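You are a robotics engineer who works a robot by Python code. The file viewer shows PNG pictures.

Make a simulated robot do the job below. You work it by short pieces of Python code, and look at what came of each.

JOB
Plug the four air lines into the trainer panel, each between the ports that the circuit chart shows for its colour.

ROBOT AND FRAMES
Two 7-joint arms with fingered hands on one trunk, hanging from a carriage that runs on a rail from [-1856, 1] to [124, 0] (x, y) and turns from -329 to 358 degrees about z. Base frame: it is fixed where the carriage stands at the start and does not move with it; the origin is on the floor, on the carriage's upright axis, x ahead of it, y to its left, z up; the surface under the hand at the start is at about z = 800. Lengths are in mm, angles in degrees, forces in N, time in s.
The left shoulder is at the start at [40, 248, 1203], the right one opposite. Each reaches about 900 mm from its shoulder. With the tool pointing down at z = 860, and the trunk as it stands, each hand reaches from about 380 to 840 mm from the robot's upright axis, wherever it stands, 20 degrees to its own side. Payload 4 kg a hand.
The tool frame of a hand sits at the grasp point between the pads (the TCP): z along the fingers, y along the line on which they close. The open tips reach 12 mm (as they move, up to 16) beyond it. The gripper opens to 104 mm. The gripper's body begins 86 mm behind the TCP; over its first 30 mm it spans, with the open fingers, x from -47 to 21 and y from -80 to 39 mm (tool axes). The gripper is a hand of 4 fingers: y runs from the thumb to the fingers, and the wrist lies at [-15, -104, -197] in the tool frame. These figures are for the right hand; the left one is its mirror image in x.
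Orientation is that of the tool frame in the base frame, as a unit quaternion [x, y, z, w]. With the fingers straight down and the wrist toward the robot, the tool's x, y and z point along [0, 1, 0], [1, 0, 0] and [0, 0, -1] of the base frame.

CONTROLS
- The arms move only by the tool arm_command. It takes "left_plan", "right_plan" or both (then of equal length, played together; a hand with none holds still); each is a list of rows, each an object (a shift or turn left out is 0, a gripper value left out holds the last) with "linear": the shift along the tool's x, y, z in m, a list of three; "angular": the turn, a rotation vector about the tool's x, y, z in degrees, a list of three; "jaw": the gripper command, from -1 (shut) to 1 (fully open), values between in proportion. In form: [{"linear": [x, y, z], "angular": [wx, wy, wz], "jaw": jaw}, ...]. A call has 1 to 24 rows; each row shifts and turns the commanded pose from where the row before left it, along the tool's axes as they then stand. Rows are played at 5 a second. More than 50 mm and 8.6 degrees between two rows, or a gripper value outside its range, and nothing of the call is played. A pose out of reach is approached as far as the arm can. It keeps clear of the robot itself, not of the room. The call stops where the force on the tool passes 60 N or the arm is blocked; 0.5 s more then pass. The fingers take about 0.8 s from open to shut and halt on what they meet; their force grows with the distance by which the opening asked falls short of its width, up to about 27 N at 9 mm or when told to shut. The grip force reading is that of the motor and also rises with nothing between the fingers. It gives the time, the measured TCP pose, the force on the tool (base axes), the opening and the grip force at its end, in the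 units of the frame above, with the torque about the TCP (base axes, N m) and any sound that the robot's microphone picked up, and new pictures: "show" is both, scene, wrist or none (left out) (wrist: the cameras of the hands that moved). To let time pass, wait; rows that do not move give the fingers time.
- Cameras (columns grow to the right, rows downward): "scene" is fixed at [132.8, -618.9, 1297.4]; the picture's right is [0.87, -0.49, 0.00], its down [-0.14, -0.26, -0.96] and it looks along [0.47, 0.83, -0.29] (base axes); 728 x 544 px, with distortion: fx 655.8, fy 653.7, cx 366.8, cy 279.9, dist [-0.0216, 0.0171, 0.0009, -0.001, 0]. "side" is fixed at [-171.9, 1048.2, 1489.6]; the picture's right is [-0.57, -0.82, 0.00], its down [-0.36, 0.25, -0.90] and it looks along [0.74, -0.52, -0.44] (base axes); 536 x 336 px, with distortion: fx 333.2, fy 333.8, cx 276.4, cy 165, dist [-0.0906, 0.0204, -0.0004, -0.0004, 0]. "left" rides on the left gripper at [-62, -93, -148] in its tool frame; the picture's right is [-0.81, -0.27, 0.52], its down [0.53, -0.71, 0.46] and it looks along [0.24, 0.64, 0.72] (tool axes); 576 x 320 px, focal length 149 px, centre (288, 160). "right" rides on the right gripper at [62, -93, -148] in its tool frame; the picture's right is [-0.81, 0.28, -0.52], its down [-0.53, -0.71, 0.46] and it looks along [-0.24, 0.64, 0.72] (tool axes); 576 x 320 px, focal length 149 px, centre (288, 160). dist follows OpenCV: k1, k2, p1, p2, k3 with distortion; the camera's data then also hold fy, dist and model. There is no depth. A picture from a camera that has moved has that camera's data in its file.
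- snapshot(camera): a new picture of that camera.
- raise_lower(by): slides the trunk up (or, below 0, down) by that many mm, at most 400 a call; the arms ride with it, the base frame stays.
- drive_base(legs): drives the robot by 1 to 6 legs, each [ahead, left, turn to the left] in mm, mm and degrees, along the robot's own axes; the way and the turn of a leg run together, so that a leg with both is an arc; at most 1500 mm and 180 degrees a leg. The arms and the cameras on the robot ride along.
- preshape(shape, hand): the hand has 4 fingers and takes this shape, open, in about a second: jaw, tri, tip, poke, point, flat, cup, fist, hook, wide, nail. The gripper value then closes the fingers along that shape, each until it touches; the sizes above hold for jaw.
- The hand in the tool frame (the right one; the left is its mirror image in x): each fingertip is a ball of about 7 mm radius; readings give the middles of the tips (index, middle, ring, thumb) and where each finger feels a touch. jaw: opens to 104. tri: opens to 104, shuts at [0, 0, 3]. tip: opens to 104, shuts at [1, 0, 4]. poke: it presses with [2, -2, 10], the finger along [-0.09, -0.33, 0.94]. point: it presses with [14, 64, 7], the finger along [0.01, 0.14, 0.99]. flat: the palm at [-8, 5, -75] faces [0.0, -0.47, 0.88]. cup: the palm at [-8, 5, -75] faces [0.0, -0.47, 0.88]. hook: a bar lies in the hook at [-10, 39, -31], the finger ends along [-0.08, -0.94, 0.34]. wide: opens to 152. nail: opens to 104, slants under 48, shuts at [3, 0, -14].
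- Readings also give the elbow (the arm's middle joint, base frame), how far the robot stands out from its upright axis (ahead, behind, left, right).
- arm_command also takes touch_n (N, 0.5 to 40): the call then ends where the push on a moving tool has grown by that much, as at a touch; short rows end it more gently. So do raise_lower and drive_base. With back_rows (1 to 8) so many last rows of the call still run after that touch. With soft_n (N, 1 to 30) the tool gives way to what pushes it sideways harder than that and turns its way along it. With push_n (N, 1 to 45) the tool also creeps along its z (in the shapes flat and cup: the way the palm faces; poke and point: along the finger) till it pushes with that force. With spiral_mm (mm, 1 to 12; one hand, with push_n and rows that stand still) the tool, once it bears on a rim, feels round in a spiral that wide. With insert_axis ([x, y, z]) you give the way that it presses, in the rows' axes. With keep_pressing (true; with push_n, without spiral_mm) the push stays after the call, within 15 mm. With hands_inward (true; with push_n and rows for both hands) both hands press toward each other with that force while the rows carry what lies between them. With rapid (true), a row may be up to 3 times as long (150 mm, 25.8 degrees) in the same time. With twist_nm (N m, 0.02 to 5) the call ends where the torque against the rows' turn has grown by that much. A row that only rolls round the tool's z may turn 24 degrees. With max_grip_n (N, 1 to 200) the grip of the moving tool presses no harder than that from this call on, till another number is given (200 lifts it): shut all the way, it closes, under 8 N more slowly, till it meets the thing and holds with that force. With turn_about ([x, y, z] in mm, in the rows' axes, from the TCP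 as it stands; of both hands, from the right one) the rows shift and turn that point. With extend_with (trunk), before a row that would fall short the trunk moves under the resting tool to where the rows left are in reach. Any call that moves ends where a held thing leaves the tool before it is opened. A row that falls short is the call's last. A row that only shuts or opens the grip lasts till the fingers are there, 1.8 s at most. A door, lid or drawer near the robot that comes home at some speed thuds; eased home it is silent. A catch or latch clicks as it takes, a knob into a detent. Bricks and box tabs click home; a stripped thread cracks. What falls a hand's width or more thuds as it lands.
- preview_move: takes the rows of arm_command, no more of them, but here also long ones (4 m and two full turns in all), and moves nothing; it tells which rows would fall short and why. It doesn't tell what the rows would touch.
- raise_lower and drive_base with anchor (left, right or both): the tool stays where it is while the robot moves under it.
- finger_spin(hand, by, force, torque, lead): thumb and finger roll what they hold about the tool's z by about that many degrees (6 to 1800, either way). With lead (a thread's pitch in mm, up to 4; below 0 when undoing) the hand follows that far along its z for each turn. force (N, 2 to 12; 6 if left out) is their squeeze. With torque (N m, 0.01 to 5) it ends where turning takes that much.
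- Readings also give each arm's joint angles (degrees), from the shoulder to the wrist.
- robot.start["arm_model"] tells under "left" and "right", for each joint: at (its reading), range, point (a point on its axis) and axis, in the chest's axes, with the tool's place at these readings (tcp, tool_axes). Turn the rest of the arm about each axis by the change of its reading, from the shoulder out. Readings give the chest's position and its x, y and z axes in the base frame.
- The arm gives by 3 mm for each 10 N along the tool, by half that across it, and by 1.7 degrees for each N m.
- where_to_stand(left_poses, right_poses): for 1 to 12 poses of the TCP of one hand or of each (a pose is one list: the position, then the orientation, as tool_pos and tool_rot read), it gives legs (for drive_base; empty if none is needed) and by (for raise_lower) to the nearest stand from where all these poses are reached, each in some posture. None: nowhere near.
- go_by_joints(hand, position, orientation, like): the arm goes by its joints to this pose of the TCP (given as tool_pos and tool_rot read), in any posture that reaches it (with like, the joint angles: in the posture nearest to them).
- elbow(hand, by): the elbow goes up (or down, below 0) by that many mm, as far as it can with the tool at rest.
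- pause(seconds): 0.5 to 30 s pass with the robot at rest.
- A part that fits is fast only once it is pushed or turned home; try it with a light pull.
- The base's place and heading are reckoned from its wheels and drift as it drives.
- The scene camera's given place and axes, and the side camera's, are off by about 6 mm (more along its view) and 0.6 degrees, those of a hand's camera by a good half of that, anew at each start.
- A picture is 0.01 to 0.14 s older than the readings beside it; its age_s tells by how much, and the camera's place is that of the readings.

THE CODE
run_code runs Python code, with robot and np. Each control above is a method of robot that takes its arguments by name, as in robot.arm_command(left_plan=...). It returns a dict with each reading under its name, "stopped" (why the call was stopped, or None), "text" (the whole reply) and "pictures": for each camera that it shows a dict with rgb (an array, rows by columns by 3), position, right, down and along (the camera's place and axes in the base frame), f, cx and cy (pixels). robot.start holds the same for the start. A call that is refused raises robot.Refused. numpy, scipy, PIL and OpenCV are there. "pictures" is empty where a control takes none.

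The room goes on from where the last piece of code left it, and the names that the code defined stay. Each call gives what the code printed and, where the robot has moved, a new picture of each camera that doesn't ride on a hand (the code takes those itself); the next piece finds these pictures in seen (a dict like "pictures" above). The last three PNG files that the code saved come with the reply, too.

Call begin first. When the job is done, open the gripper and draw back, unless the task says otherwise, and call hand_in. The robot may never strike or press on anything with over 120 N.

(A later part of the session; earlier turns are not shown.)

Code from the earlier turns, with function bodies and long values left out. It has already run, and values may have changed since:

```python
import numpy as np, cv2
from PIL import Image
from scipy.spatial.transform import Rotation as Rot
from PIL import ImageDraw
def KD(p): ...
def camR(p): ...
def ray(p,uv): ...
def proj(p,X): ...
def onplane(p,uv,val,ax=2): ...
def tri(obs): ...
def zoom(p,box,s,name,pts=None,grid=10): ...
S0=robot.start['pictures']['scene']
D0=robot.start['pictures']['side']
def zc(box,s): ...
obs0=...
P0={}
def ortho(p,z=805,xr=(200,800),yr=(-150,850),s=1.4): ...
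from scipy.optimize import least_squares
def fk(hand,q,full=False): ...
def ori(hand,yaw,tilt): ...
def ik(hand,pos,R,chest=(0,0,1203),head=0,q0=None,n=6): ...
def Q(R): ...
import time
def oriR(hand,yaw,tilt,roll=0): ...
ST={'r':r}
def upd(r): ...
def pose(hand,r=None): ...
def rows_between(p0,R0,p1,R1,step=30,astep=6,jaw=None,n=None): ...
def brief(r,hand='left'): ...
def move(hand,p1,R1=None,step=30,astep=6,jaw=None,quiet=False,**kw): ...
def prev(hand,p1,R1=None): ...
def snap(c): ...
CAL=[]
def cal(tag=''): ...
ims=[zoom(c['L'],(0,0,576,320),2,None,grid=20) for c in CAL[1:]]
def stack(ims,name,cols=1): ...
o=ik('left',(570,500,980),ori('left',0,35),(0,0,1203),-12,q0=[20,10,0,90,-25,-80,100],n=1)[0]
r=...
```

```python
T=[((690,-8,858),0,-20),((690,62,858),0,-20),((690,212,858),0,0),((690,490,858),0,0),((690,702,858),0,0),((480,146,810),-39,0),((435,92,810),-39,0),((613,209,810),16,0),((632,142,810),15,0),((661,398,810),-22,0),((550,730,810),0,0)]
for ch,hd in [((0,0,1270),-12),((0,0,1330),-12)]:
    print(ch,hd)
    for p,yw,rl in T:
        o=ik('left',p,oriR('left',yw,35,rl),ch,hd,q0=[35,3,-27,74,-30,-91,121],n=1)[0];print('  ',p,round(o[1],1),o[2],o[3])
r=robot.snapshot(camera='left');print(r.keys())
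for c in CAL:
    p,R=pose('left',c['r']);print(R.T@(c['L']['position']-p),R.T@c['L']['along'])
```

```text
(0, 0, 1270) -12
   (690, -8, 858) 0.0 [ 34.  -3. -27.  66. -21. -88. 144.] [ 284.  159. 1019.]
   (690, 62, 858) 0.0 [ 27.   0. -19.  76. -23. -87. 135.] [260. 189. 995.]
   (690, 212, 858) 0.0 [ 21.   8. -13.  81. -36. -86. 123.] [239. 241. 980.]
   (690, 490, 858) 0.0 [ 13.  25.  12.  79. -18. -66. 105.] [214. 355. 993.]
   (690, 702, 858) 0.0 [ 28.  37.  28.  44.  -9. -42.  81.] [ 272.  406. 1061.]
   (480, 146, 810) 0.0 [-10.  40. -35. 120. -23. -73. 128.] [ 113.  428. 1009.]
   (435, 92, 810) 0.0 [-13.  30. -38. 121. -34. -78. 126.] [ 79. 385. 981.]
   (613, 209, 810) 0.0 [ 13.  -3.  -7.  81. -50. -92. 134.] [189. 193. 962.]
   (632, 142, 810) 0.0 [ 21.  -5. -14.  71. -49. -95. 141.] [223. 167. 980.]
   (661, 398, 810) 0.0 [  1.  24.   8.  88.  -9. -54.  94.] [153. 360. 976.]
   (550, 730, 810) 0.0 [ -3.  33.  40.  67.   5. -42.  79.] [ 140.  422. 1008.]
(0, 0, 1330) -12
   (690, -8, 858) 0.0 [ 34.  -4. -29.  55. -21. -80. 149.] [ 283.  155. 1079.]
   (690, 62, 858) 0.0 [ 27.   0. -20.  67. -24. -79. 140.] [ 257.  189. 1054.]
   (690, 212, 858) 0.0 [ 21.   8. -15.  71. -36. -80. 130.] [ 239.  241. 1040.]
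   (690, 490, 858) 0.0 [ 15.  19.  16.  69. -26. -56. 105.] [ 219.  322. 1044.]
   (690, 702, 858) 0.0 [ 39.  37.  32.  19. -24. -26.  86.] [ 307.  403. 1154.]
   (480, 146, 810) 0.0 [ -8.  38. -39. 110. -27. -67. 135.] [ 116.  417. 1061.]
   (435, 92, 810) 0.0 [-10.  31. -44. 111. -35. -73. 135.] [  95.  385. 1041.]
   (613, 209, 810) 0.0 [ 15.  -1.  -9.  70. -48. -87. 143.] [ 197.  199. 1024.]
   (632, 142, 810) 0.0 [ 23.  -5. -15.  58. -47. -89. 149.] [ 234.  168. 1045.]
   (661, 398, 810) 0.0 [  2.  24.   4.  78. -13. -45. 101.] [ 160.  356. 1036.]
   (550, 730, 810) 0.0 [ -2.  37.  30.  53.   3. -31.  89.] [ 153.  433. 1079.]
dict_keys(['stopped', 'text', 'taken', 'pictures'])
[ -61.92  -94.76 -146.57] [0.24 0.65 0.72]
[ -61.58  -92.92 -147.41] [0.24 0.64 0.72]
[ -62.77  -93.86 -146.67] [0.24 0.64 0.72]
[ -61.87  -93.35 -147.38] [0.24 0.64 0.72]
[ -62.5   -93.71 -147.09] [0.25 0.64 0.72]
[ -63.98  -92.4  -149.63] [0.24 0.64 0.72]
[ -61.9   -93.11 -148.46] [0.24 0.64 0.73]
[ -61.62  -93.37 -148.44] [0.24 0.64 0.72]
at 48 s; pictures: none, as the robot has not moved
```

```python
r=upd(robot.raise_lower(by=70));brief(r)
def settle(t=0.5): return upd(robot.pause(seconds=t))
_move=move
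def move(hand,p1,R1=None,step=30,astep=6,jaw=None,quiet=False,**kw):
    r=_move(hand,p1,R1,step,astep,jaw,True,**kw)
    if not r['stopped']:
        t=r['text'];r=settle()
        if 'reach' in t: print([l for l in t.split('\n') if 'reach' in l])
        if not quiet:
            p,R=pose(hand);brief(r,hand);print('   err',p-p1,'ang',round(np.degrees(Rot.from_matrix(R.T@(R if R1 is None else R1)).magnitude()),2))
    return r
settle()
n0=len(CAL)
for p,R in [((560,200,880),oriR('left',-20,35,0)),((630,70,880),oriR('left',0,35,-10)),((640,-5,880),oriR('left',0,35,-20)),((600,40,920),oriR('left',-25,40,0))]:
    r=move('left',p,R)
    if r['stopped']:break
    cal()
stack([zoom(c['L'],(200,60,520,320),2,None,grid=20) for c in CAL[n0:]],'a.png',cols=2)
```

```text
t 49.2 pos [610.5, 219.8, 948.9] F [-0.4, -0.1, -0.4] T [0.01, 0.0, -0.01] op 36.1 g 0.0 q [20.8, 22.0, -25.3, 103.3, -23.4, -115.1, 131.8] el [243.5, 314.2, 998.6] ch 1274.2 stop None [] []
t 51.7 pos [560.9, 200.4, 881.2] F [-0.15, 0.32, -0.44] T [0.0, -0.01, 0.01] op 36.1 g 0.1 q [1.7, 35.2, -27.1, 116.8, -16.6, -89.8, 127.4] el [165.2, 398.7, 999.4] ch 1274.5 stop None [] []
   err [0.9 0.4 1.2] ang 0.59
t 53.7 pos [628.2, 70.1, 878.7] F [0.06, -0.07, -0.3] T [-0.01, -0.03, -0.02] op 36.1 g 0.0 q [23.7, 7.8, -31.7, 88.3, -23.1, -101.4, 139.0] el [248.3, 229.9, 990.1] ch 1274.6 stop None [] []
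   err [-1.8  0.1 -1.3] ang 0.45
t 55.3 pos [639.4, -5.7, 880.0] F [-0.04, -0.34, -0.47] T [0.0, 0.0, 0.0] op 36.1 g 0.1 q [27.5, 0.1, -30.7, 81.1, -20.3, -96.5, 144.2] el [253.9, 183.8, 996.9] ch 1274.7 stop None [] []
   err [-0.6 -0.7  0. ] ang 0.15
t 57.5 pos [601.1, 38.9, 919.9] F [-0.3, 0.22, 0.17] T [-0.02, -0.02, -0.02] op 36.1 g 0.1 q [19.9, 18.1, -41.2, 104.4, -24.3, -94.0, 126.9] el [234.6, 289.1, 984.4] ch 1273.4 stop None [] []
   err [ 1.1 -1.1 -0.1] ang 0.38
at 58 s; pictures: scene, side, a.png
```

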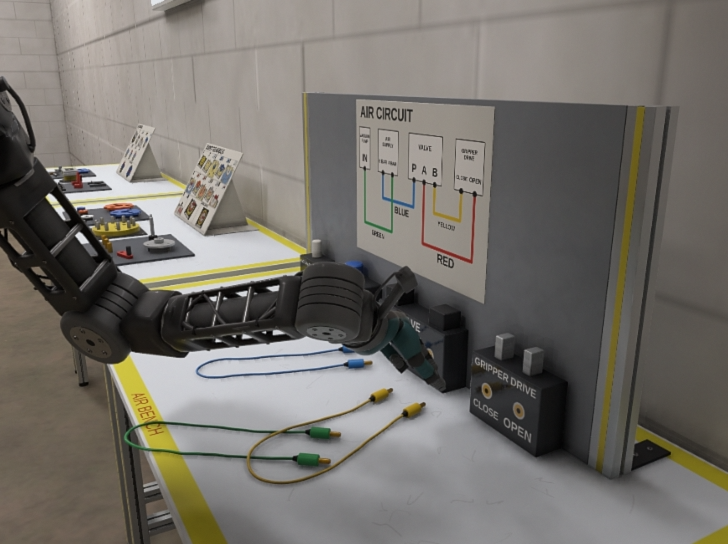

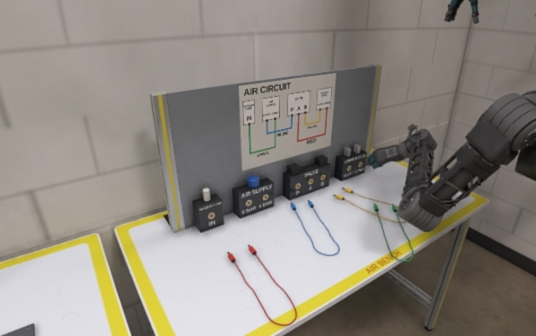

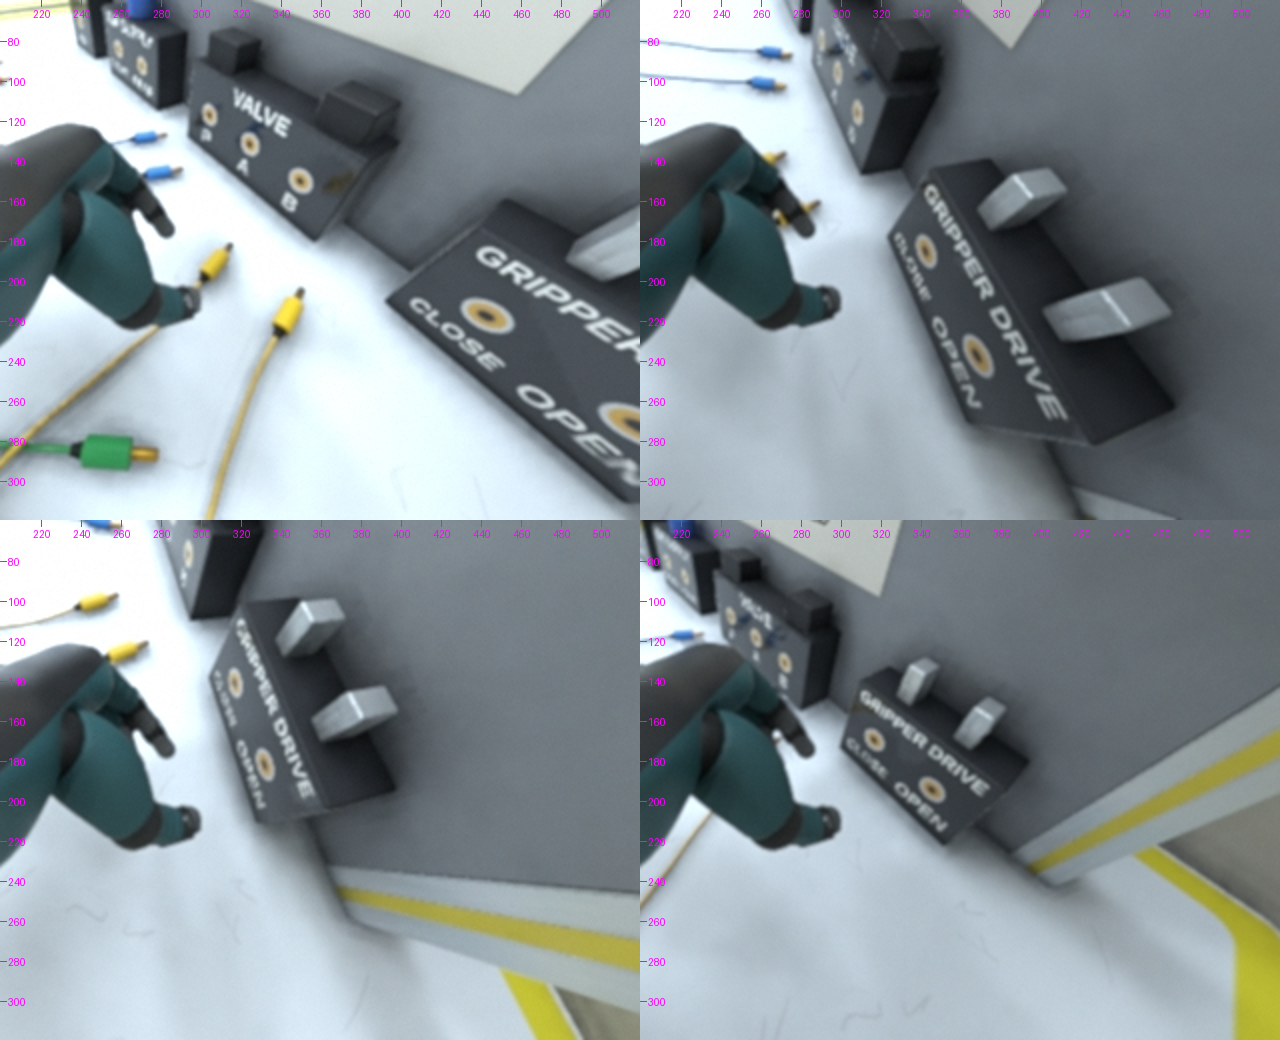

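```python
from scipy import ndimage as ndi
PN=['IN','6','4','P','A','B','CL','OP']
def detport(p,X,rad=12.):
    # rectify the panel face about the port, then match a ring template
    s=4;W=30
    g=np.arange(-W*s,W*s+1)/s
    yy,zz=np.meshgrid(X[1]-g,X[2]-g)
    P=np.stack([np.full_like(yy,X[0]),yy,zz],-1).reshape(-1,3)
    if ((P-p['position'])@p['along']).min()<20: return None
    uv=proj(p,P).reshape(len(g),len(g),2).astype('f')
    im=cv2.remap(p['rgb'],uv[...,0],uv[...,1],cv2.INTER_CUBIC).astype('f')
    o=im[...,0]+0.3*im[...,1]-1.0*im[...,2]
    t=np.arange(-15*s,15*s+1)/s;rr=np.hypot(*np.meshgrid(t,t))
    tm=ndi.gaussian_filter(((rr>3.3)&(rr<8.5))*1.+((rr>=8.5)&(rr<11))*.5,s).astype('f')
    m=cv2.matchTemplate(o,tm,cv2.TM_CCOEFF_NORMED);i,j=np.unravel_index(m.argmax(),m.shape)
    Y=np.array([X[0],X[1]-g[j+15*s],X[2]-g[i+15*s]]);u=proj(p,Y)
    H,Wd=p['rgb'].shape[:2]
    c=proj(p,Y+np.array([[0,11,0],[0,-11,0],[0,0,11],[0,0,-11]]))
    if c.min()<0 or c[:,0].max()>Wd-1 or c[:,1].max()>H-1: return None
    return u,float(m.max()),im.clip(0,255).astype('uint8')[i:i+30*s,j:j+30*s]
OBS=[];tiles=[]
for ci,c in enumerate(CAL):
    for k in PN:
        X=P0[k]
        dist=np.linalg.norm(X-c['L']['position'])
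        if dist>480 or c['L']['position'][0]>700: continue
        d=detport(c['L'],X)
        if d and d[1]>0.72:
            OBS.append((ci,k,d[0],d[1]));im=Image.fromarray(d[2]);ImageDraw.Draw(im).text((2,2),f'{ci} {k} {d[1]:.2f}',fill=(255,0,255));tiles.append(im)
stack(tiles,'a.png',cols=10);print(len(OBS))
```

```text
46
at 58 s; pictures: a.png
```

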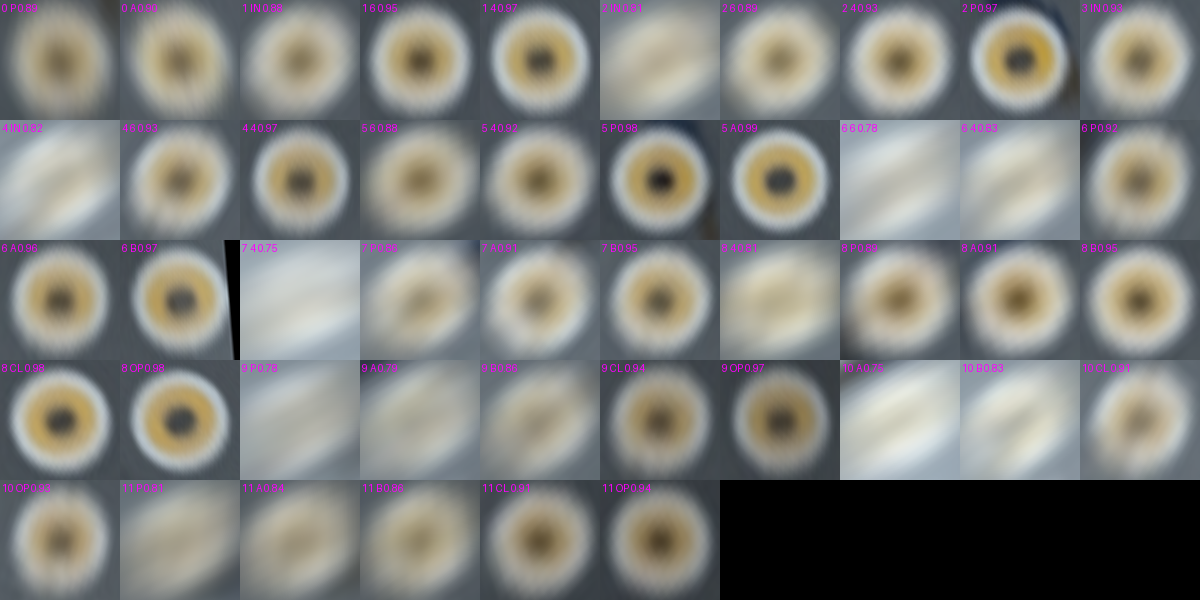

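```python
def corr(p,c):
    q=dict(p);R=camR(p);U,_,V=np.linalg.svd(R);R=U@V
    q['position']=np.array(p['position'])+R.T@c[:3]
    R2=Rot.from_rotvec(np.radians(c[3:6])).as_matrix()@R
    q['right'],q['down'],q['along']=R2
    if len(c)>6: q['cx']=p['cx']+c[6];q['cy']=p['cy']+c[7]
    return q
FO=[]
for nm,p in [('S',S0),('D',D0)]:
    for k in PN:
        d=detport(p,P0[k]);FO.append((nm,k,d[0],d[1]));print(nm,k,d[0],round(d[1],2),obs0[k][0 if nm=='S' else 1])
good=[o for o in OBS if o[3]>0.85]
def unpack(x): return x[:6],x[6:12],x[12:18],{k:x[18+3*i:21+3*i] for i,k in enumerate(PN)},x[42:].reshape(-1,6)
def res(x):
    cl,cs,cd,P,dv=unpack(x);r=[]
    cams=[corr(corr(c['L'],cl),dv[i]) for i,c in enumerate(CAL)]
    for ci,k,uv,s in good: r+=list((proj(cams[ci],P[k])-uv)/0.25)
    cS=corr(S0,cs);cD=corr(D0,cd)
    for nm,k,uv,s in FO: r+=list((proj(cS if nm=='S' else cD,P[k])-uv)/0.25)
    r+=list(cl[:3]/3.5)+list(cl[3:]/0.4)+list(cs[:3]/7)+list(cs[3:]/0.6)+list(cd[:3]/7)+list(cd[3:]/0.6)
    r+=list((dv[:,:3]/0.5).ravel())+list((dv[:,3:]/0.12).ravel())
    return np.array(r)
x0=np.r_[np.zeros(18),np.concatenate([P0[k] for k in PN]),np.zeros(6*len(CAL))]
sol=least_squares(res,x0);cl,cs,cd,PP,dv=unpack(sol.x)
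cov=np.sqrt(np.diag(np.linalg.inv(sol.jac.T@sol.jac)))
print('cost',sol.cost,len(sol.fun));print(cl,cov[:6]);print(cs,cd)
for i,k in enumerate(PN):print(k,PP[k],cov[18+3*i:21+3*i])
print(dv)
print(np.round(sol.fun[:2*len(good)+32]*.25,2))
```

```text
S IN [306.76 278.98] 0.71 (307.5, 279.1)
S 6 [334.75 296.34] 0.76 (335.3, 296.5)
S 4 [350.25 306.04] 0.79 (350.9, 306.3)
S P [388.57 329.81] 0.89 (388.9, 329.7)
S A [407.94 341.79] 0.91 (408.1, 341.7)
S B [429.04 354.94] 0.91 (428.9, 354.7)
S CL [486.11 390.21] 0.96 (486.1, 390.3)
S OP [518.1  410.33] 0.97 (518.1, 410.1)
D IN [211.02 215.37] 0.88 (211.0, 215.16666666666669)
D 6 [248.44 202.56] 0.86 (248.5, 202.5)
D 4 [265.01 196.81] 0.86 (265.0, 196.66666666666669)
D P [297.51 185.64] 0.85 (297.5, 185.33333333333334)
D A [310.31 181.11] 0.84 (310.33333333333337, 181.0)
D B [322.63 176.77] 0.83 (322.33333333333337, 176.83333333333334)
D CL [348.65 167.82] 0.82 (348.5, 167.83333333333334)
D OP [359.8  163.96] 0.83 (359.83333333333337, 163.83333333333334)
cost 6.988186882520007 190
[ 1.74 -2.38 -0.94  0.09 -0.05  0.3 ] [1.43 1.77 1.46 0.14 0.16 0.13]
[-3.52 -1.92 -0.33  0.08  0.07  0.04] [-3.42  0.77 -1.53 -0.17  0.43  0.4 ]
IN [712.14 708.2  858.7 ] [1.65 1.39 2.25]
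6 [712.07 563.71 858.6 ] [1.5  1.21 2.07]
4 [712.31 493.96 858.39] [1.46 1.16 2.03]
P [712.75 344.37 857.81] [1.38 1.15 2.04]
A [712.99 279.21 857.55] [1.36 1.17 2.06]
B [713.05 214.25 857.47] [1.39 1.17 2.08]
CL [712.97  64.17 857.52] [1.43 1.26 2.19]
OP [712.79  -5.98 857.62] [1.48 1.32 2.25]
[[ 0.01 -0.08  0.05 -0.03  0.01  0.03]
 [ 0.06  0.1  -0.05  0.04 -0.02 -0.  ]
 [-0.1   0.01 -0.03  0.    0.02 -0.01]
 [ 0.02  0.04 -0.01  0.01 -0.   -0.  ]
 [-0.37 -0.19  0.11 -0.05  0.08 -0.01]
 [ 0.06  0.08  0.02  0.01 -0.03 -0.02]
 [ 0.35 -0.08 -0.17  0.02 -0.06  0.07]
 [ 0.1   0.03 -0.01  0.01 -0.03 -0.01]
 [ 0.25 -0.11 -0.11 -0.05 -0.07  0.  ]
 [ 0.1  -0.1   0.13  0.   -0.02  0.02]
 [-0.31  0.11  0.01  0.02  0.07 -0.02]
 [-0.13  0.15  0.06  0.05  0.04 -0.01]]
[-0.02 -0.01  0.03 -0.03  0.    0.01  0.01  0.06  0.01 -0.02  0.   -0.03 -0.04 -0.   -0.    0.02  0.01  0.01 -0.1  -0.12 -0.03  0.04  0.07  0.02 -0.01 -0.03
  0.02  0.   -0.03  0.03 -0.07  0.02  0.07 -0.    0.08 -0.03  0.08 -0.   -0.04  0.05  0.01 -0.03 -0.02 -0.05  0.07 -0.08  0.02  0.07  0.07  0.03 -0.03 -0.03
  0.04  0.13 -0.   -0.12  0.01 -0.01 -0.03 -0.09 -0.09  0.12  0.01  0.05 -0.03  0.01 -0.05  0.02 -0.01 -0.02  0.08  0.07  0.08 -0.03  0.02  0.02 -0.09  0.01
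 -0.19 -0.1   0.03  0.15  0.09 -0.09 -0.03  0.01  0.05 -0.04  0.01  0.01 -0.08 -0.    0.04  0.05 -0.03  0.12 -0.01 -0.04  0.04 -0.11]
at 58 s; pictures: none, as the robot has not moved
```

```python
CL_,CS_,CD_=cl.copy(),cs.copy(),cd.copy()
def cam(name):
    p=snap(name);return corr(p,{'left':CL_,'scene':CS_,'side':CD_}[name])
cS0=corr(S0,CS_);cD0=corr(D0,CD_);cLs=[corr(c['L'],CL_) for c in CAL]
for k,o in obs0.items():
    if k in PN: continue
    print(k,tri(zip([cS0,cD0],o[:2])))
stack([zoom(cLs[7],(285,250,345,295),12,None),zoom(cLs[8],(290,170,360,235),10,None),zoom(cLs[8],(225,265,290,305),12,None),zoom(cS0,(365,380,435,425),11,None)],'a.png',cols=2)
```

```text
b1tip (array([690.17, 391.76, 811.  ]), [0.0, 0.0])
b1back (array([642.7 , 410.4 , 809.41]), [0.4, 0.4])
b2tip (array([667.17, 326.12, 810.53]), [0.2, 0.2])
b2back (array([619.26, 343.76, 809.43]), [0.6, 0.6])
y1tip (array([642.99, 217.16, 809.93]), [0.4, 0.4])
y1back (array([594.17, 203.11, 810.46]), [0.1, 0.1])
y2tip (array([662.22, 149.25, 810.26]), [0.3, 0.3])
y2back (array([613.46, 137.18, 810.27]), [0.7, 0.7])
g1tip (array([504.27, 131.27, 809.91]), [0.1, 0.1])
g1back (array([463.65, 163.66, 808.35]), [0.7, 0.7])
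g2tip (array([460.67,  75.88, 809.61]), [0.2, 0.2])
g2back (array([420.66, 109.95, 807.93]), [0.3, 0.3])
at 58 s; pictures: a.png
```

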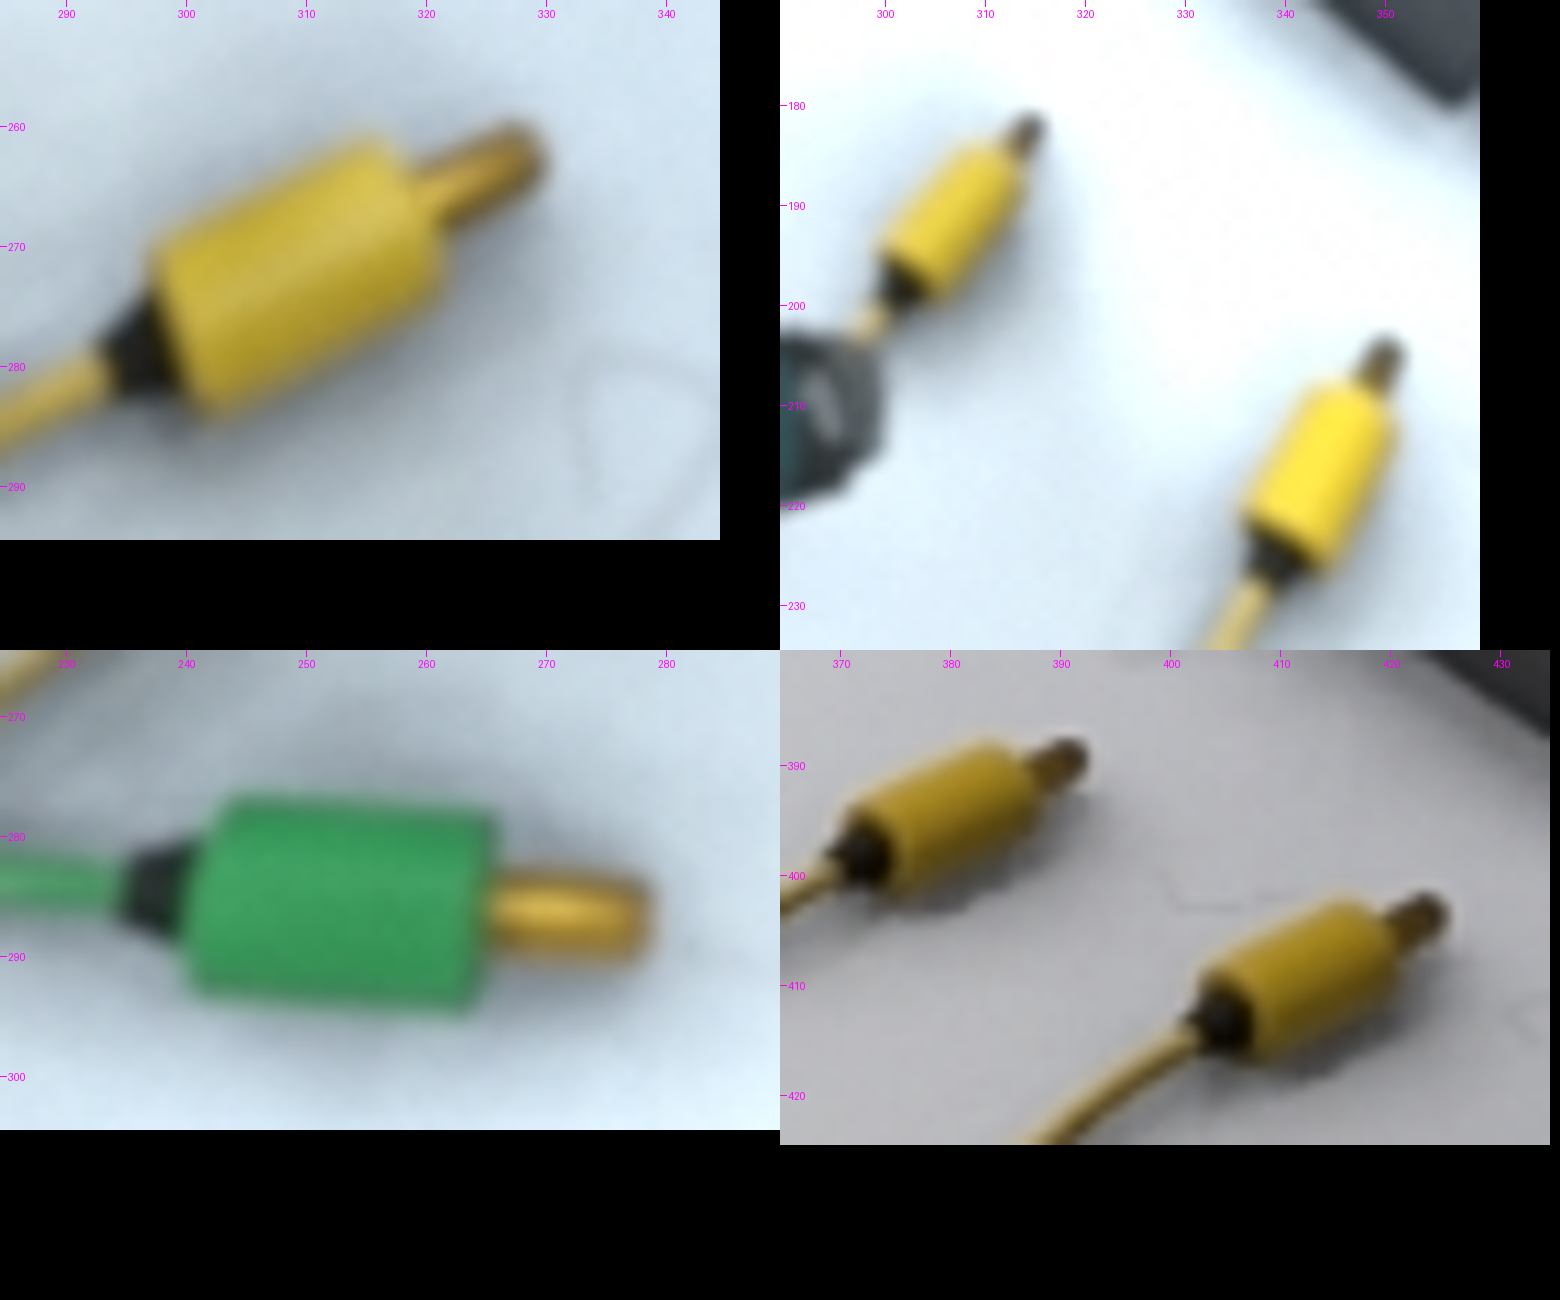

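```python
from scipy.special import erf
DIM={'Lb':28.,'rb':7.5,'Lp':15.,'rp':3.}
def axis(yaw,pitch):
    y,p=np.radians([yaw,pitch]);return np.array([np.cos(p)*np.cos(y),np.cos(p)*np.sin(y),np.sin(p)])
def parts(c,a,dim=None):
    d=dim or DIM;u=np.cross(a,[0,0,1.]);u/=np.linalg.norm(u);v=np.cross(a,u)
    t=np.linspace(0,2*np.pi,20,endpoint=False);ring=np.outer(np.cos(t),u)+np.outer(np.sin(t),v)
    f=lambda L:np.vstack([c+s*a+r*ring for s,r in L]);h=d['Lb']/2
    return [f([(-h-7.5,2.3),(-h,5)]),f([(-h,d['rb']-.7),(-h+.7,d['rb']),(h-.7,d['rb']),(h,d['rb']-.7)]),f([(h,d['rp']),(h+d['Lp']-1.5,d['rp']),(h+d['Lp'],d['rp']-1.3)])]
def hull(p,X):
    uv=proj(p,X);i=cv2.convexHull(uv.astype('f'),returnPoints=False)[:,0];return uv[i]
def softmask(h,U,sig):
    e=np.roll(h,-1,0)-h;L=np.linalg.norm(e,axis=1);ok=L>1e-6;e=e[ok];h0=h[ok];n=np.c_[e[:,1],-e[:,0]]/L[ok,None]
    n*=np.sign(((h0-h.mean(0))*n).sum(1))[:,None]
    d=(U@n.T-(h0*n).sum(1)).max(1);return .5*(1-erf(d/sig/1.414))
def feat(rgb):
    x=rgb.astype(float)+8;s=x.sum(-1,keepdims=True)
    return np.concatenate([(x[...,:1]-x[...,1:2])/255*2,(x[...,1:2]-x[...,2:3])/255*2,s/765*.35],-1)
def prepview(p,c,a,m=3,excl=None):
    uv=proj(p,np.vstack(parts(c,a)));H,W=p['rgb'].shape[:2]
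    x0,y0=np.maximum(np.floor(uv.min(0)-m-2),0).astype(int);x1,y1=np.minimum(np.ceil(uv.max(0)+m+3),[W,H]).astype(int)
    xx,yy=np.meshgrid(np.arange(x0,x1),np.arange(y0,y1));U=np.c_[xx.ravel(),yy.ravel()].astype(float)
    k=softmask(hull(p,np.vstack(parts(c,a))),U,m)>0.13
    if excl is not None: k&=~excl[y0:y1,x0:x1].ravel()
    return p,U[k],feat(p['rgb'][y0:y1,x0:x1]).reshape(-1,3)[k]
def viewres(v,c,a,dim=None,sig=0.9):
    p,U,F=v;ms=[softmask(hull(p,X),U,sig) for X in parts(c,a,dim)]
    cone,body,pin=ms
    if (p['position']-c)@a<-DIM['Lb']/2: body=body*(1-cone);pin=pin*(1-body)
    elif (p['position']-c)@a>DIM['Lb']/2: body=body*(1-pin);cone=cone*(1-body)
    else: cone=cone*(1-body);pin=pin*(1-body)
    bg=np.clip(1-cone-body-pin,0,1);Uc=(U-U.mean(0))/10
    A=np.c_[cone,body,pin,bg,bg*Uc[:,0],bg*Uc[:,1],body*Uc[:,0],body*Uc[:,1]]
    co=np.linalg.solve(A.T@A+np.diag([.01]*4+[.5,.5,2,2]),A.T@F);return (A@co-F).ravel()
def fitplug(cams,c,yaw,pitch=0,zprior=None,fitdim=False,it=2,excl=None):
    x=np.r_[c,yaw,pitch]
    if fitdim:x=np.r_[x,list(DIM.values())]
    for k in range(it):
        vs=[prepview(p,x[:3],axis(x[3],x[4]),3,None if excl is None else excl[i]) for i,p in enumerate(cams)]
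        def f(x):
            dim=dict(zip(DIM,x[5:])) if fitdim else None
            r=[viewres(v,x[:3],axis(x[3],x[4]),dim) for v in vs]
            if zprior is not None: r.append([(x[2]-zprior)*.3,x[4]*.1])
            return np.concatenate(r)
        xs=x.copy();s=least_squares(lambda d:f(xs+d-1),np.ones(len(x)),diff_step=0.05,loss='soft_l1',f_scale=.15,max_nfev=25);x=xs+s.x-1
    return x,s.cost
def showplug(p,c,a,size=500,m=10,extra=None):
    uv=proj(p,np.vstack(parts(c,a)));ctr=(uv.min(0)+uv.max(0))/2;w=int((uv.max(0)-uv.min(0)).max()/2+m)
    s=max(1,size//(2*w));x0,y0=int(ctr[0])-w,int(ctr[1])-w
    im=zoom(p,(x0,y0,x0+2*w,y0+2*w),s,None,pts=extra);d=ImageDraw.Draw(im)
    for X in parts(c,a):
        h=(hull(p,X)-[x0,y0]+.5)*s;d.line([tuple(q) for q in np.vstack([h,h[:1]])],fill=(255,0,255))
    return im
t=time.time()
vs=[cLs[7],cLs[8],cS0]
x,c=fitplug(vs,np.array([634,142,810.]),14,fitdim=True);print(x,c)
ims=[showplug(p,x[:3],axis(*x[3:5])) for p in vs]
vs=[cLs[8],cS0,cD0]
x,c=fitplug(vs,np.array([480,150,809.]),-38,fitdim=True);print(x,c)
ims+=[showplug(p,x[:3],axis(*x[3:5])) for p in vs]
vs=[cLs[5],cLs[7],cS0]
x,c=fitplug(vs,np.array([639,336,809.]),-20,fitdim=True);print(x,c)
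ims+=[showplug(p,x[:3],axis(*x[3:5])) for p in vs]
stack(ims,'a.png',cols=3);print(time.time()-t)
```

```text
[632.54 142.03 809.78  15.87   0.25  27.5    7.03  14.58   2.71] 6.3836381153739445
[480.23 149.33 810.13 -38.39   0.17  26.95   7.14  15.61   2.9 ] 3.980409517728546
[639.54 337.11 809.96 -19.36   1.35  27.5    7.11  14.37   2.98] 4.097059216713277
3.8248705863952637
at 58 s; pictures: a.png
```

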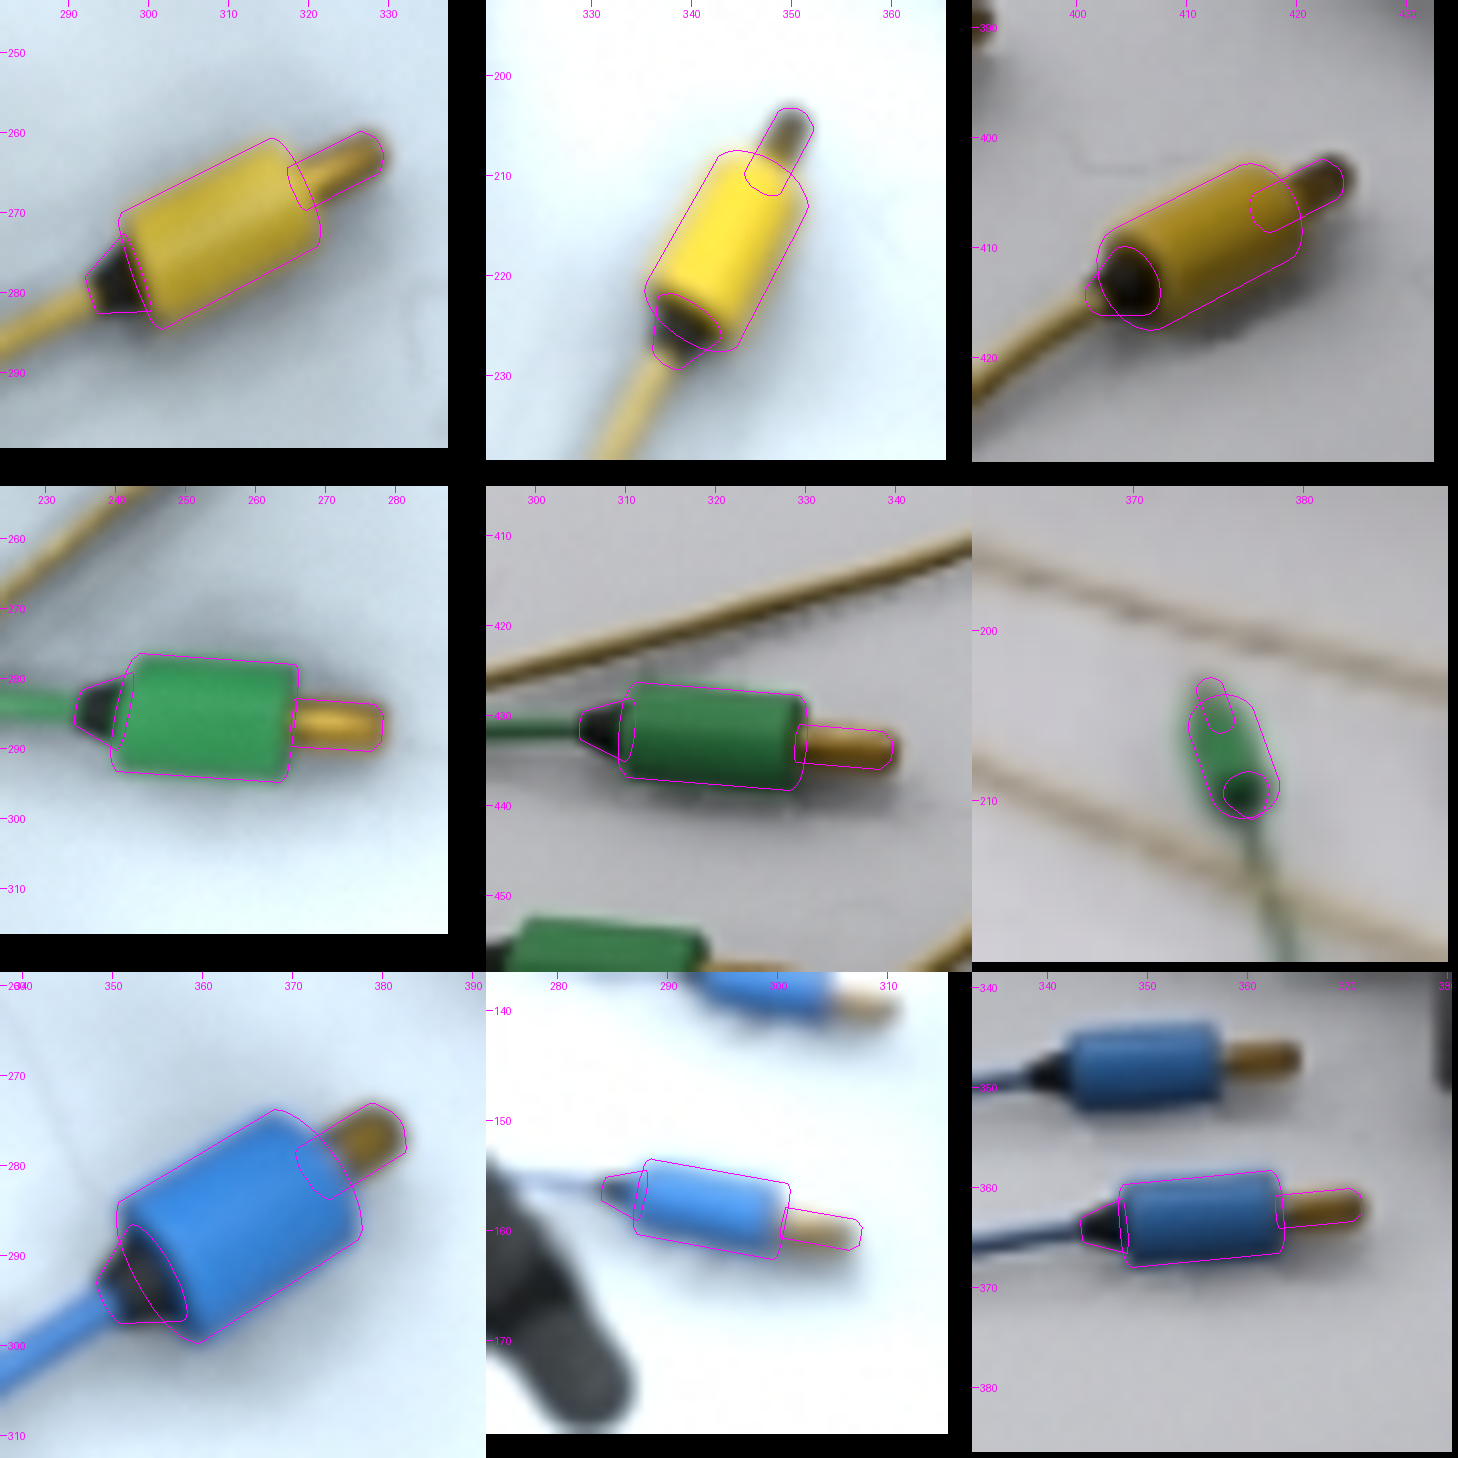

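```python
DIM.update(Lb=27.5,rb=7.05,Lp=15.,rp=2.9)
TILT=25
TIP=np.array([-0.5,-0.5,3.2])
def grasp_pose(c,yaw,tilt=None,back=2.0,dz=0):
    R=ori('left',yaw,TILT if tilt is None else tilt)
    return np.array(c,float)-axis(yaw,0)*back-R@TIP+[0,0,dz],R
pl=np.array([632.5,142.0,809.9]);yw=15.9
p,R=grasp_pose(pl,yw)
move('left',p+[0,0,70],R,jaw=-0.35)
move('left',p+[0,0,25],R)
L=cam('left');S=cam('scene')
def tips(r=None):
    r=r or ST['r'];p,R=pose('left',r);return p+np.array(r['left_fingertips'])@R.T
print(tips())
a1=showplug(L,pl,axis(yw,0),700,35,extra=proj(L,tips()));a2=showplug(S,pl,axis(yw,0),700,55,extra=proj(S,tips()))
stack([a1,a2],'a.png',cols=2)
```

```text
t 60.1 pos [629.6, 144.8, 883.9] F [-0.09, 0.27, 0.0] T [0.01, 0.0, -0.01] op 35.2 g 0.0 q [30.3, 7.0, -27.0, 77.8, -25.3, -115.2, 136.5] el [277.4, 217.4, 1010.9] ch 1273.4 stop None [] []
   err [0.9  3.36 1.31] ang 0.39
t 61.5 pos [628.6, 140.8, 836.9] F [0.01, 0.15, 0.18] T [0.01, 0.0, 0.01] op 35.2 g 0.0 q [28.9, 5.2, -26.7, 71.5, -25.7, -109.2, 140.2] el [271.6, 209.7, 1002.7] ch 1273.4 stop None [] []
   err [-0.1  -0.64 -0.69] ang 0.13
[[624.1  164.78 833.26]
 [602.17 129.   875.06]
 [586.31 121.06 875.98]
 [636.4  117.33 833.92]]
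at 62 s; pictures: scene, side, a.png
```

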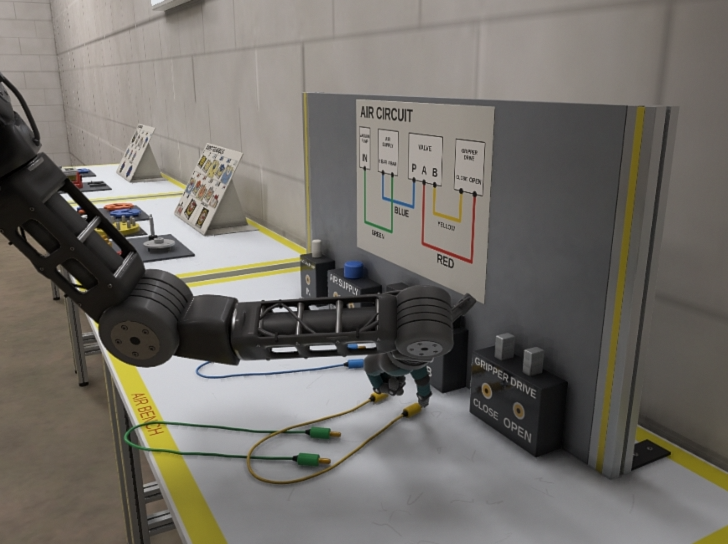

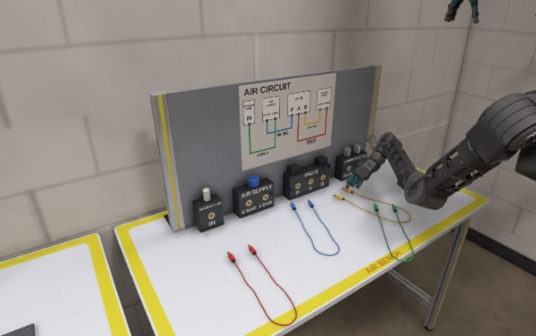

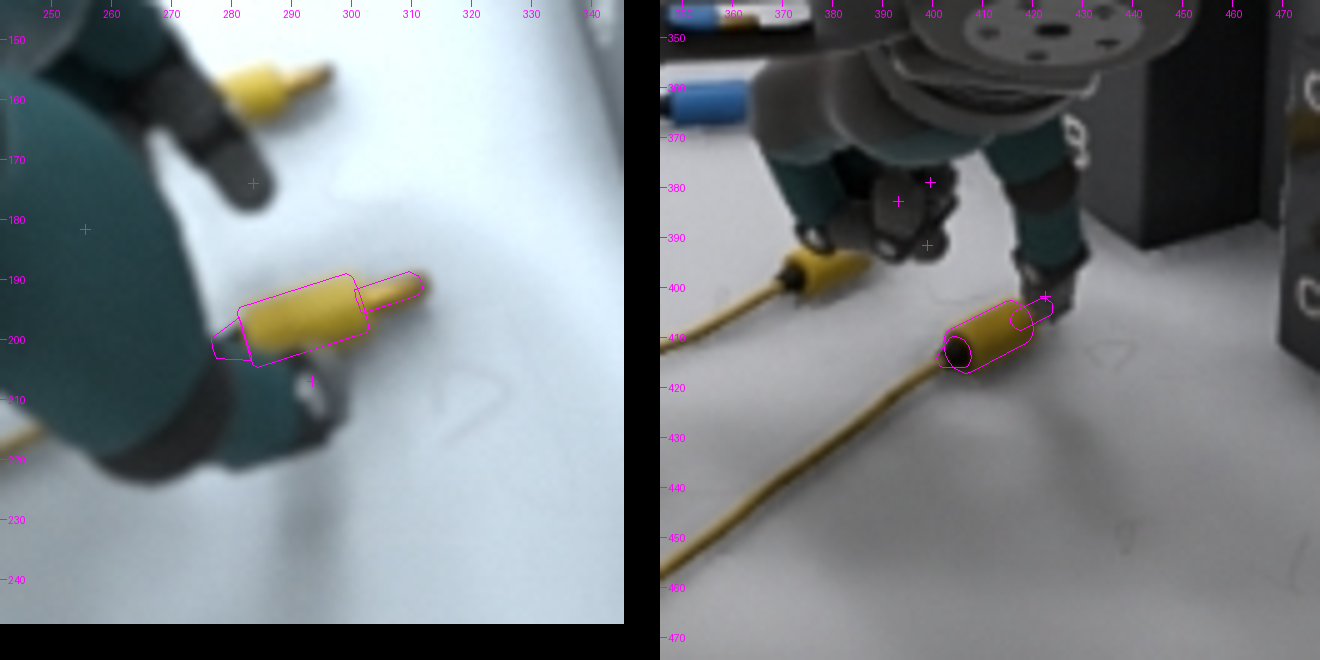

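```python
move('left',p+[0,0,6],R)
r=move('left',p+[0,0,-6],R,step=1.5,touch_n=2.5)
r=settle();brief(r);print(tips());print(r['text'])
L=cam('left');S=cam('scene')
a1=showplug(L,pl,axis(yw,0),700,35,extra=proj(L,tips()));a2=showplug(S,pl,axis(yw,0),700,45,extra=proj(S,tips()))
stack([a1,a2],'a.png',cols=2)
```

```text
t 62.6 pos [627.2, 140.2, 816.6] F [-0.24, -0.42, -0.19] T [0.02, -0.01, -0.01] op 35.2 g 0.0 q [28.5, 4.6, -26.6, 68.6, -25.9, -106.6, 141.7] el [268.1, 208.5, 1003.6] ch 1273.4 stop None [] []
   err [-1.5  -1.24 -1.99] ang 0.19
t 64.5 pos [628.9, 140.7, 812.3] F [0.4, -0.1, 2.2] T [-0.04, -0.05, -0.03] op 33.7 g 0.1 q [28.7, 4.4, -26.5, 67.5, -25.9, -105.7, 142.1] el [270.5, 207.4, 1003.3] ch 1273.4 stop stopped in row 7 (left hand): the force on the tool changed by as much as was asked; the commanded pose now lies on the row's line, as far along as the tool got ["stopped in row 7 (left hand): the force on the tool changed by as much as was asked; the commanded pose now lies on the row's line, as far along as the tool got"] ['left_touch: [-, -, -, [4.2, -27.3, 11.9]]']
   err [ 0.2  -0.74  5.71] ang 0.25
t 65.0 pos [628.4, 141.1, 812.3] F [0.36, 0.35, 2.52] T [-0.07, -0.01, -0.02] op 33.8 g 0.0 q [28.5, 4.5, -26.4, 67.8, -25.9, -105.7, 142.1] el [267.2, 208.9, 1003.3] ch 1273.4 stop None [] ['left_touch: [-, -, -, [4.4, -26.4, 12.3]]']
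[[623.95 165.08 808.62]
 [602.   129.43 850.53]
 [586.13 121.53 851.48]
 [636.14 117.61 809.35]]
time_s: 65.0
left_tool_pos: [628.4, 141.1, 812.3]
left_tool_rot: [-0.134, 0.967, 0.028, 0.214]
left_force: [-0.1, -0.1, 2.5]
left_mean force: [0.36, 0.35, 2.52]
left_wrist_torque: [-0.07, -0.01, -0.02]
left_opening: 33.8
left_grasp_force: 0.0
left_shape: tip
left_fingertips: [[-0.5, 24.3, 4.2], [9.8, -4.2, -46.7], [25.2, -7.5, -54.9], [0.3, -24.7, 3.2]]
left_touch: [-, -, -, [4.4, -26.4, 12.3]]
left_joint angles: [28.5, 4.5, -26.4, 67.8, -25.9, -105.7, 142.1]
left_elbow: [267.2, 208.9, 1003.3]
right_tool_pos: [460.8, -140.7, 1468.2]
right_tool_rot: [0.778, 0.628, 0.0, -0.001]
right_force: [0.4, -0.3, 0.2]
right_mean force: [0.08, 0.03, 0.02]
right_wrist_torque: [0.0, 0.03, 0.02]
right_opening: 103.8
right_grasp_force: 0.0
right_shape: jaw
right_fingertips: [[6.0, 57.9, 2.5], [-11.1, 59.7, 4.4], [-28.9, 59.8, 0.0], [-0.2, -59.1, 2.1]]
right_joint angles: [130.4, 21.5, -77.7, 82.1, -88.6, 103.8, -118.9]
right_elbow: [197.0, -387.7, 1483.0]
trunk travel left (down, up): [-397.0, 366.0]
robot x, y, heading: [-1.7, -1.6, -12.1]
stands out: [642.0, 94.0, 332.0, 414.0]
chest position: [-0.2, -0.1, 1273.4]
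chest axes: [[0.9777, -0.2102, 0.0002], [0.2102, 0.9777, 0.0001], [-0.0002, -0.0001, 1.0]]
at 65 s; pictures: scene, side, a.png
```

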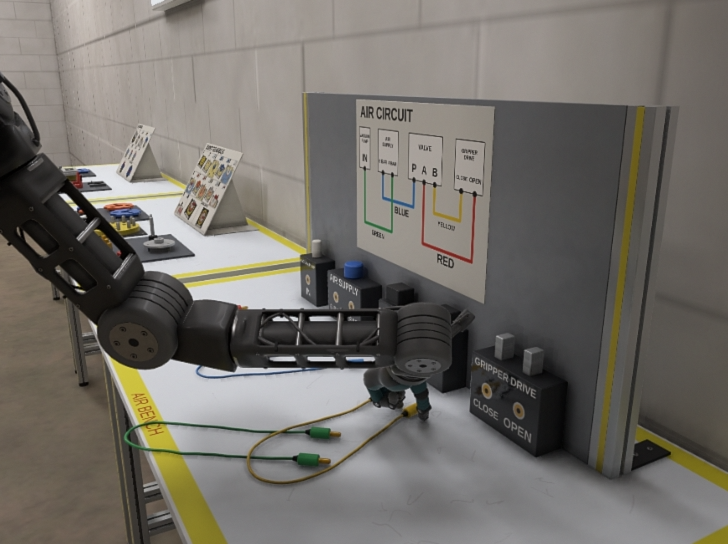

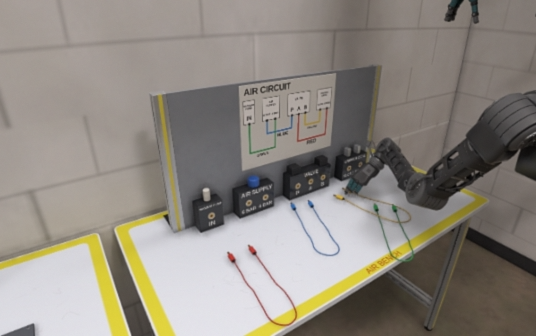

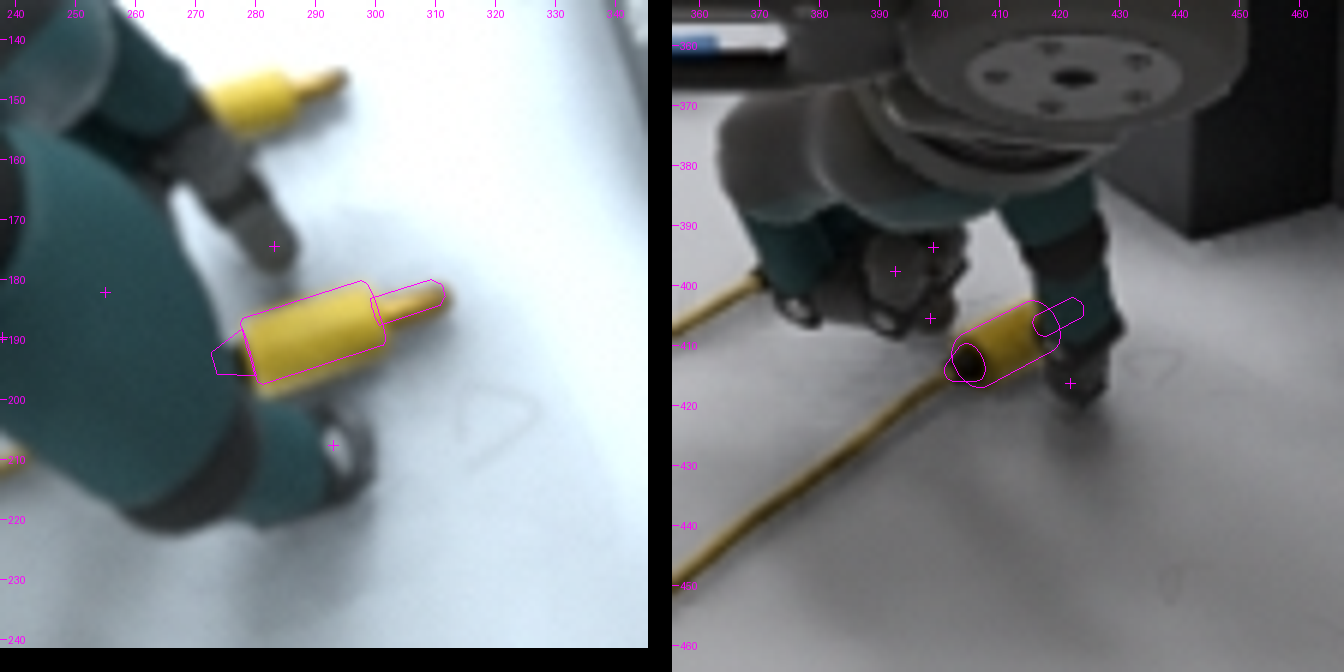

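```python
r=upd(robot.arm_command(left_plan=[{'jaw':-0.6},{'jaw':-0.75},{'jaw':-1},{},{}]));brief(r);print(r['left_fingertips'])
p0,R0_=pose('left')
r=move('left',p0+[0,0,40],R,step=8);print(r['left_fingertips'])
L=cam('left');S=cam('scene');D=cam('side')
p1,R1=pose('left');g=p1+R1@R0_.T@(pl-p0)
a1=showplug(L,g,axis(yw,0),700,25,extra=proj(L,tips()));a2=showplug(S,g,axis(yw,0),700,25,extra=proj(S,tips()))
stack([a1,a2],'a.png',cols=2)
```

```text
t 66.7 pos [628.5, 141.9, 813.5] F [-0.16, -0.01, 0.94] T [0.02, 0.04, 0.01] op 17.5 g 12.2 q [28.5, 4.4, -26.5, 67.6, -26.0, -105.7, 142.1] el [267.2, 208.9, 1003.3] ch 1273.4 stop None [] ['left_touch: [[-1.2, 7.9, 3.0], -, -, [0.1, -6.7, 1.5]]']
[[-1.4, 11.5, 2.9], [8.4, -3.9, -57.1], [25.1, -6.5, -64.3], [-0.3, -12.3, 2.2]]
t 68.1 pos [628.9, 140.2, 840.9] F [-0.2, 0.5, 0.4] T [0.01, 0.03, -0.03] op 2.9 g 0.1 q [28.8, 4.8, -25.9, 72.0, -26.6, -109.4, 139.3] el [274.4, 211.4, 1003.7] ch 1273.4 stop stopped in row 5 (left hand): the held thing left the tool; the commanded pose is now the measured one ['stopped in row 5 (left hand): the held thing left the tool; the commanded pose is now the measured one'] []
   err [  0.4  -1.7 -12.6] ang 0.16
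[[-0.9, 8.3, 3.9], [8.8, -3.7, -46.3], [24.7, -7.8, -55.8], [0.1, -7.6, 2.8]]
at 68 s; pictures: scene, side, a.png
```

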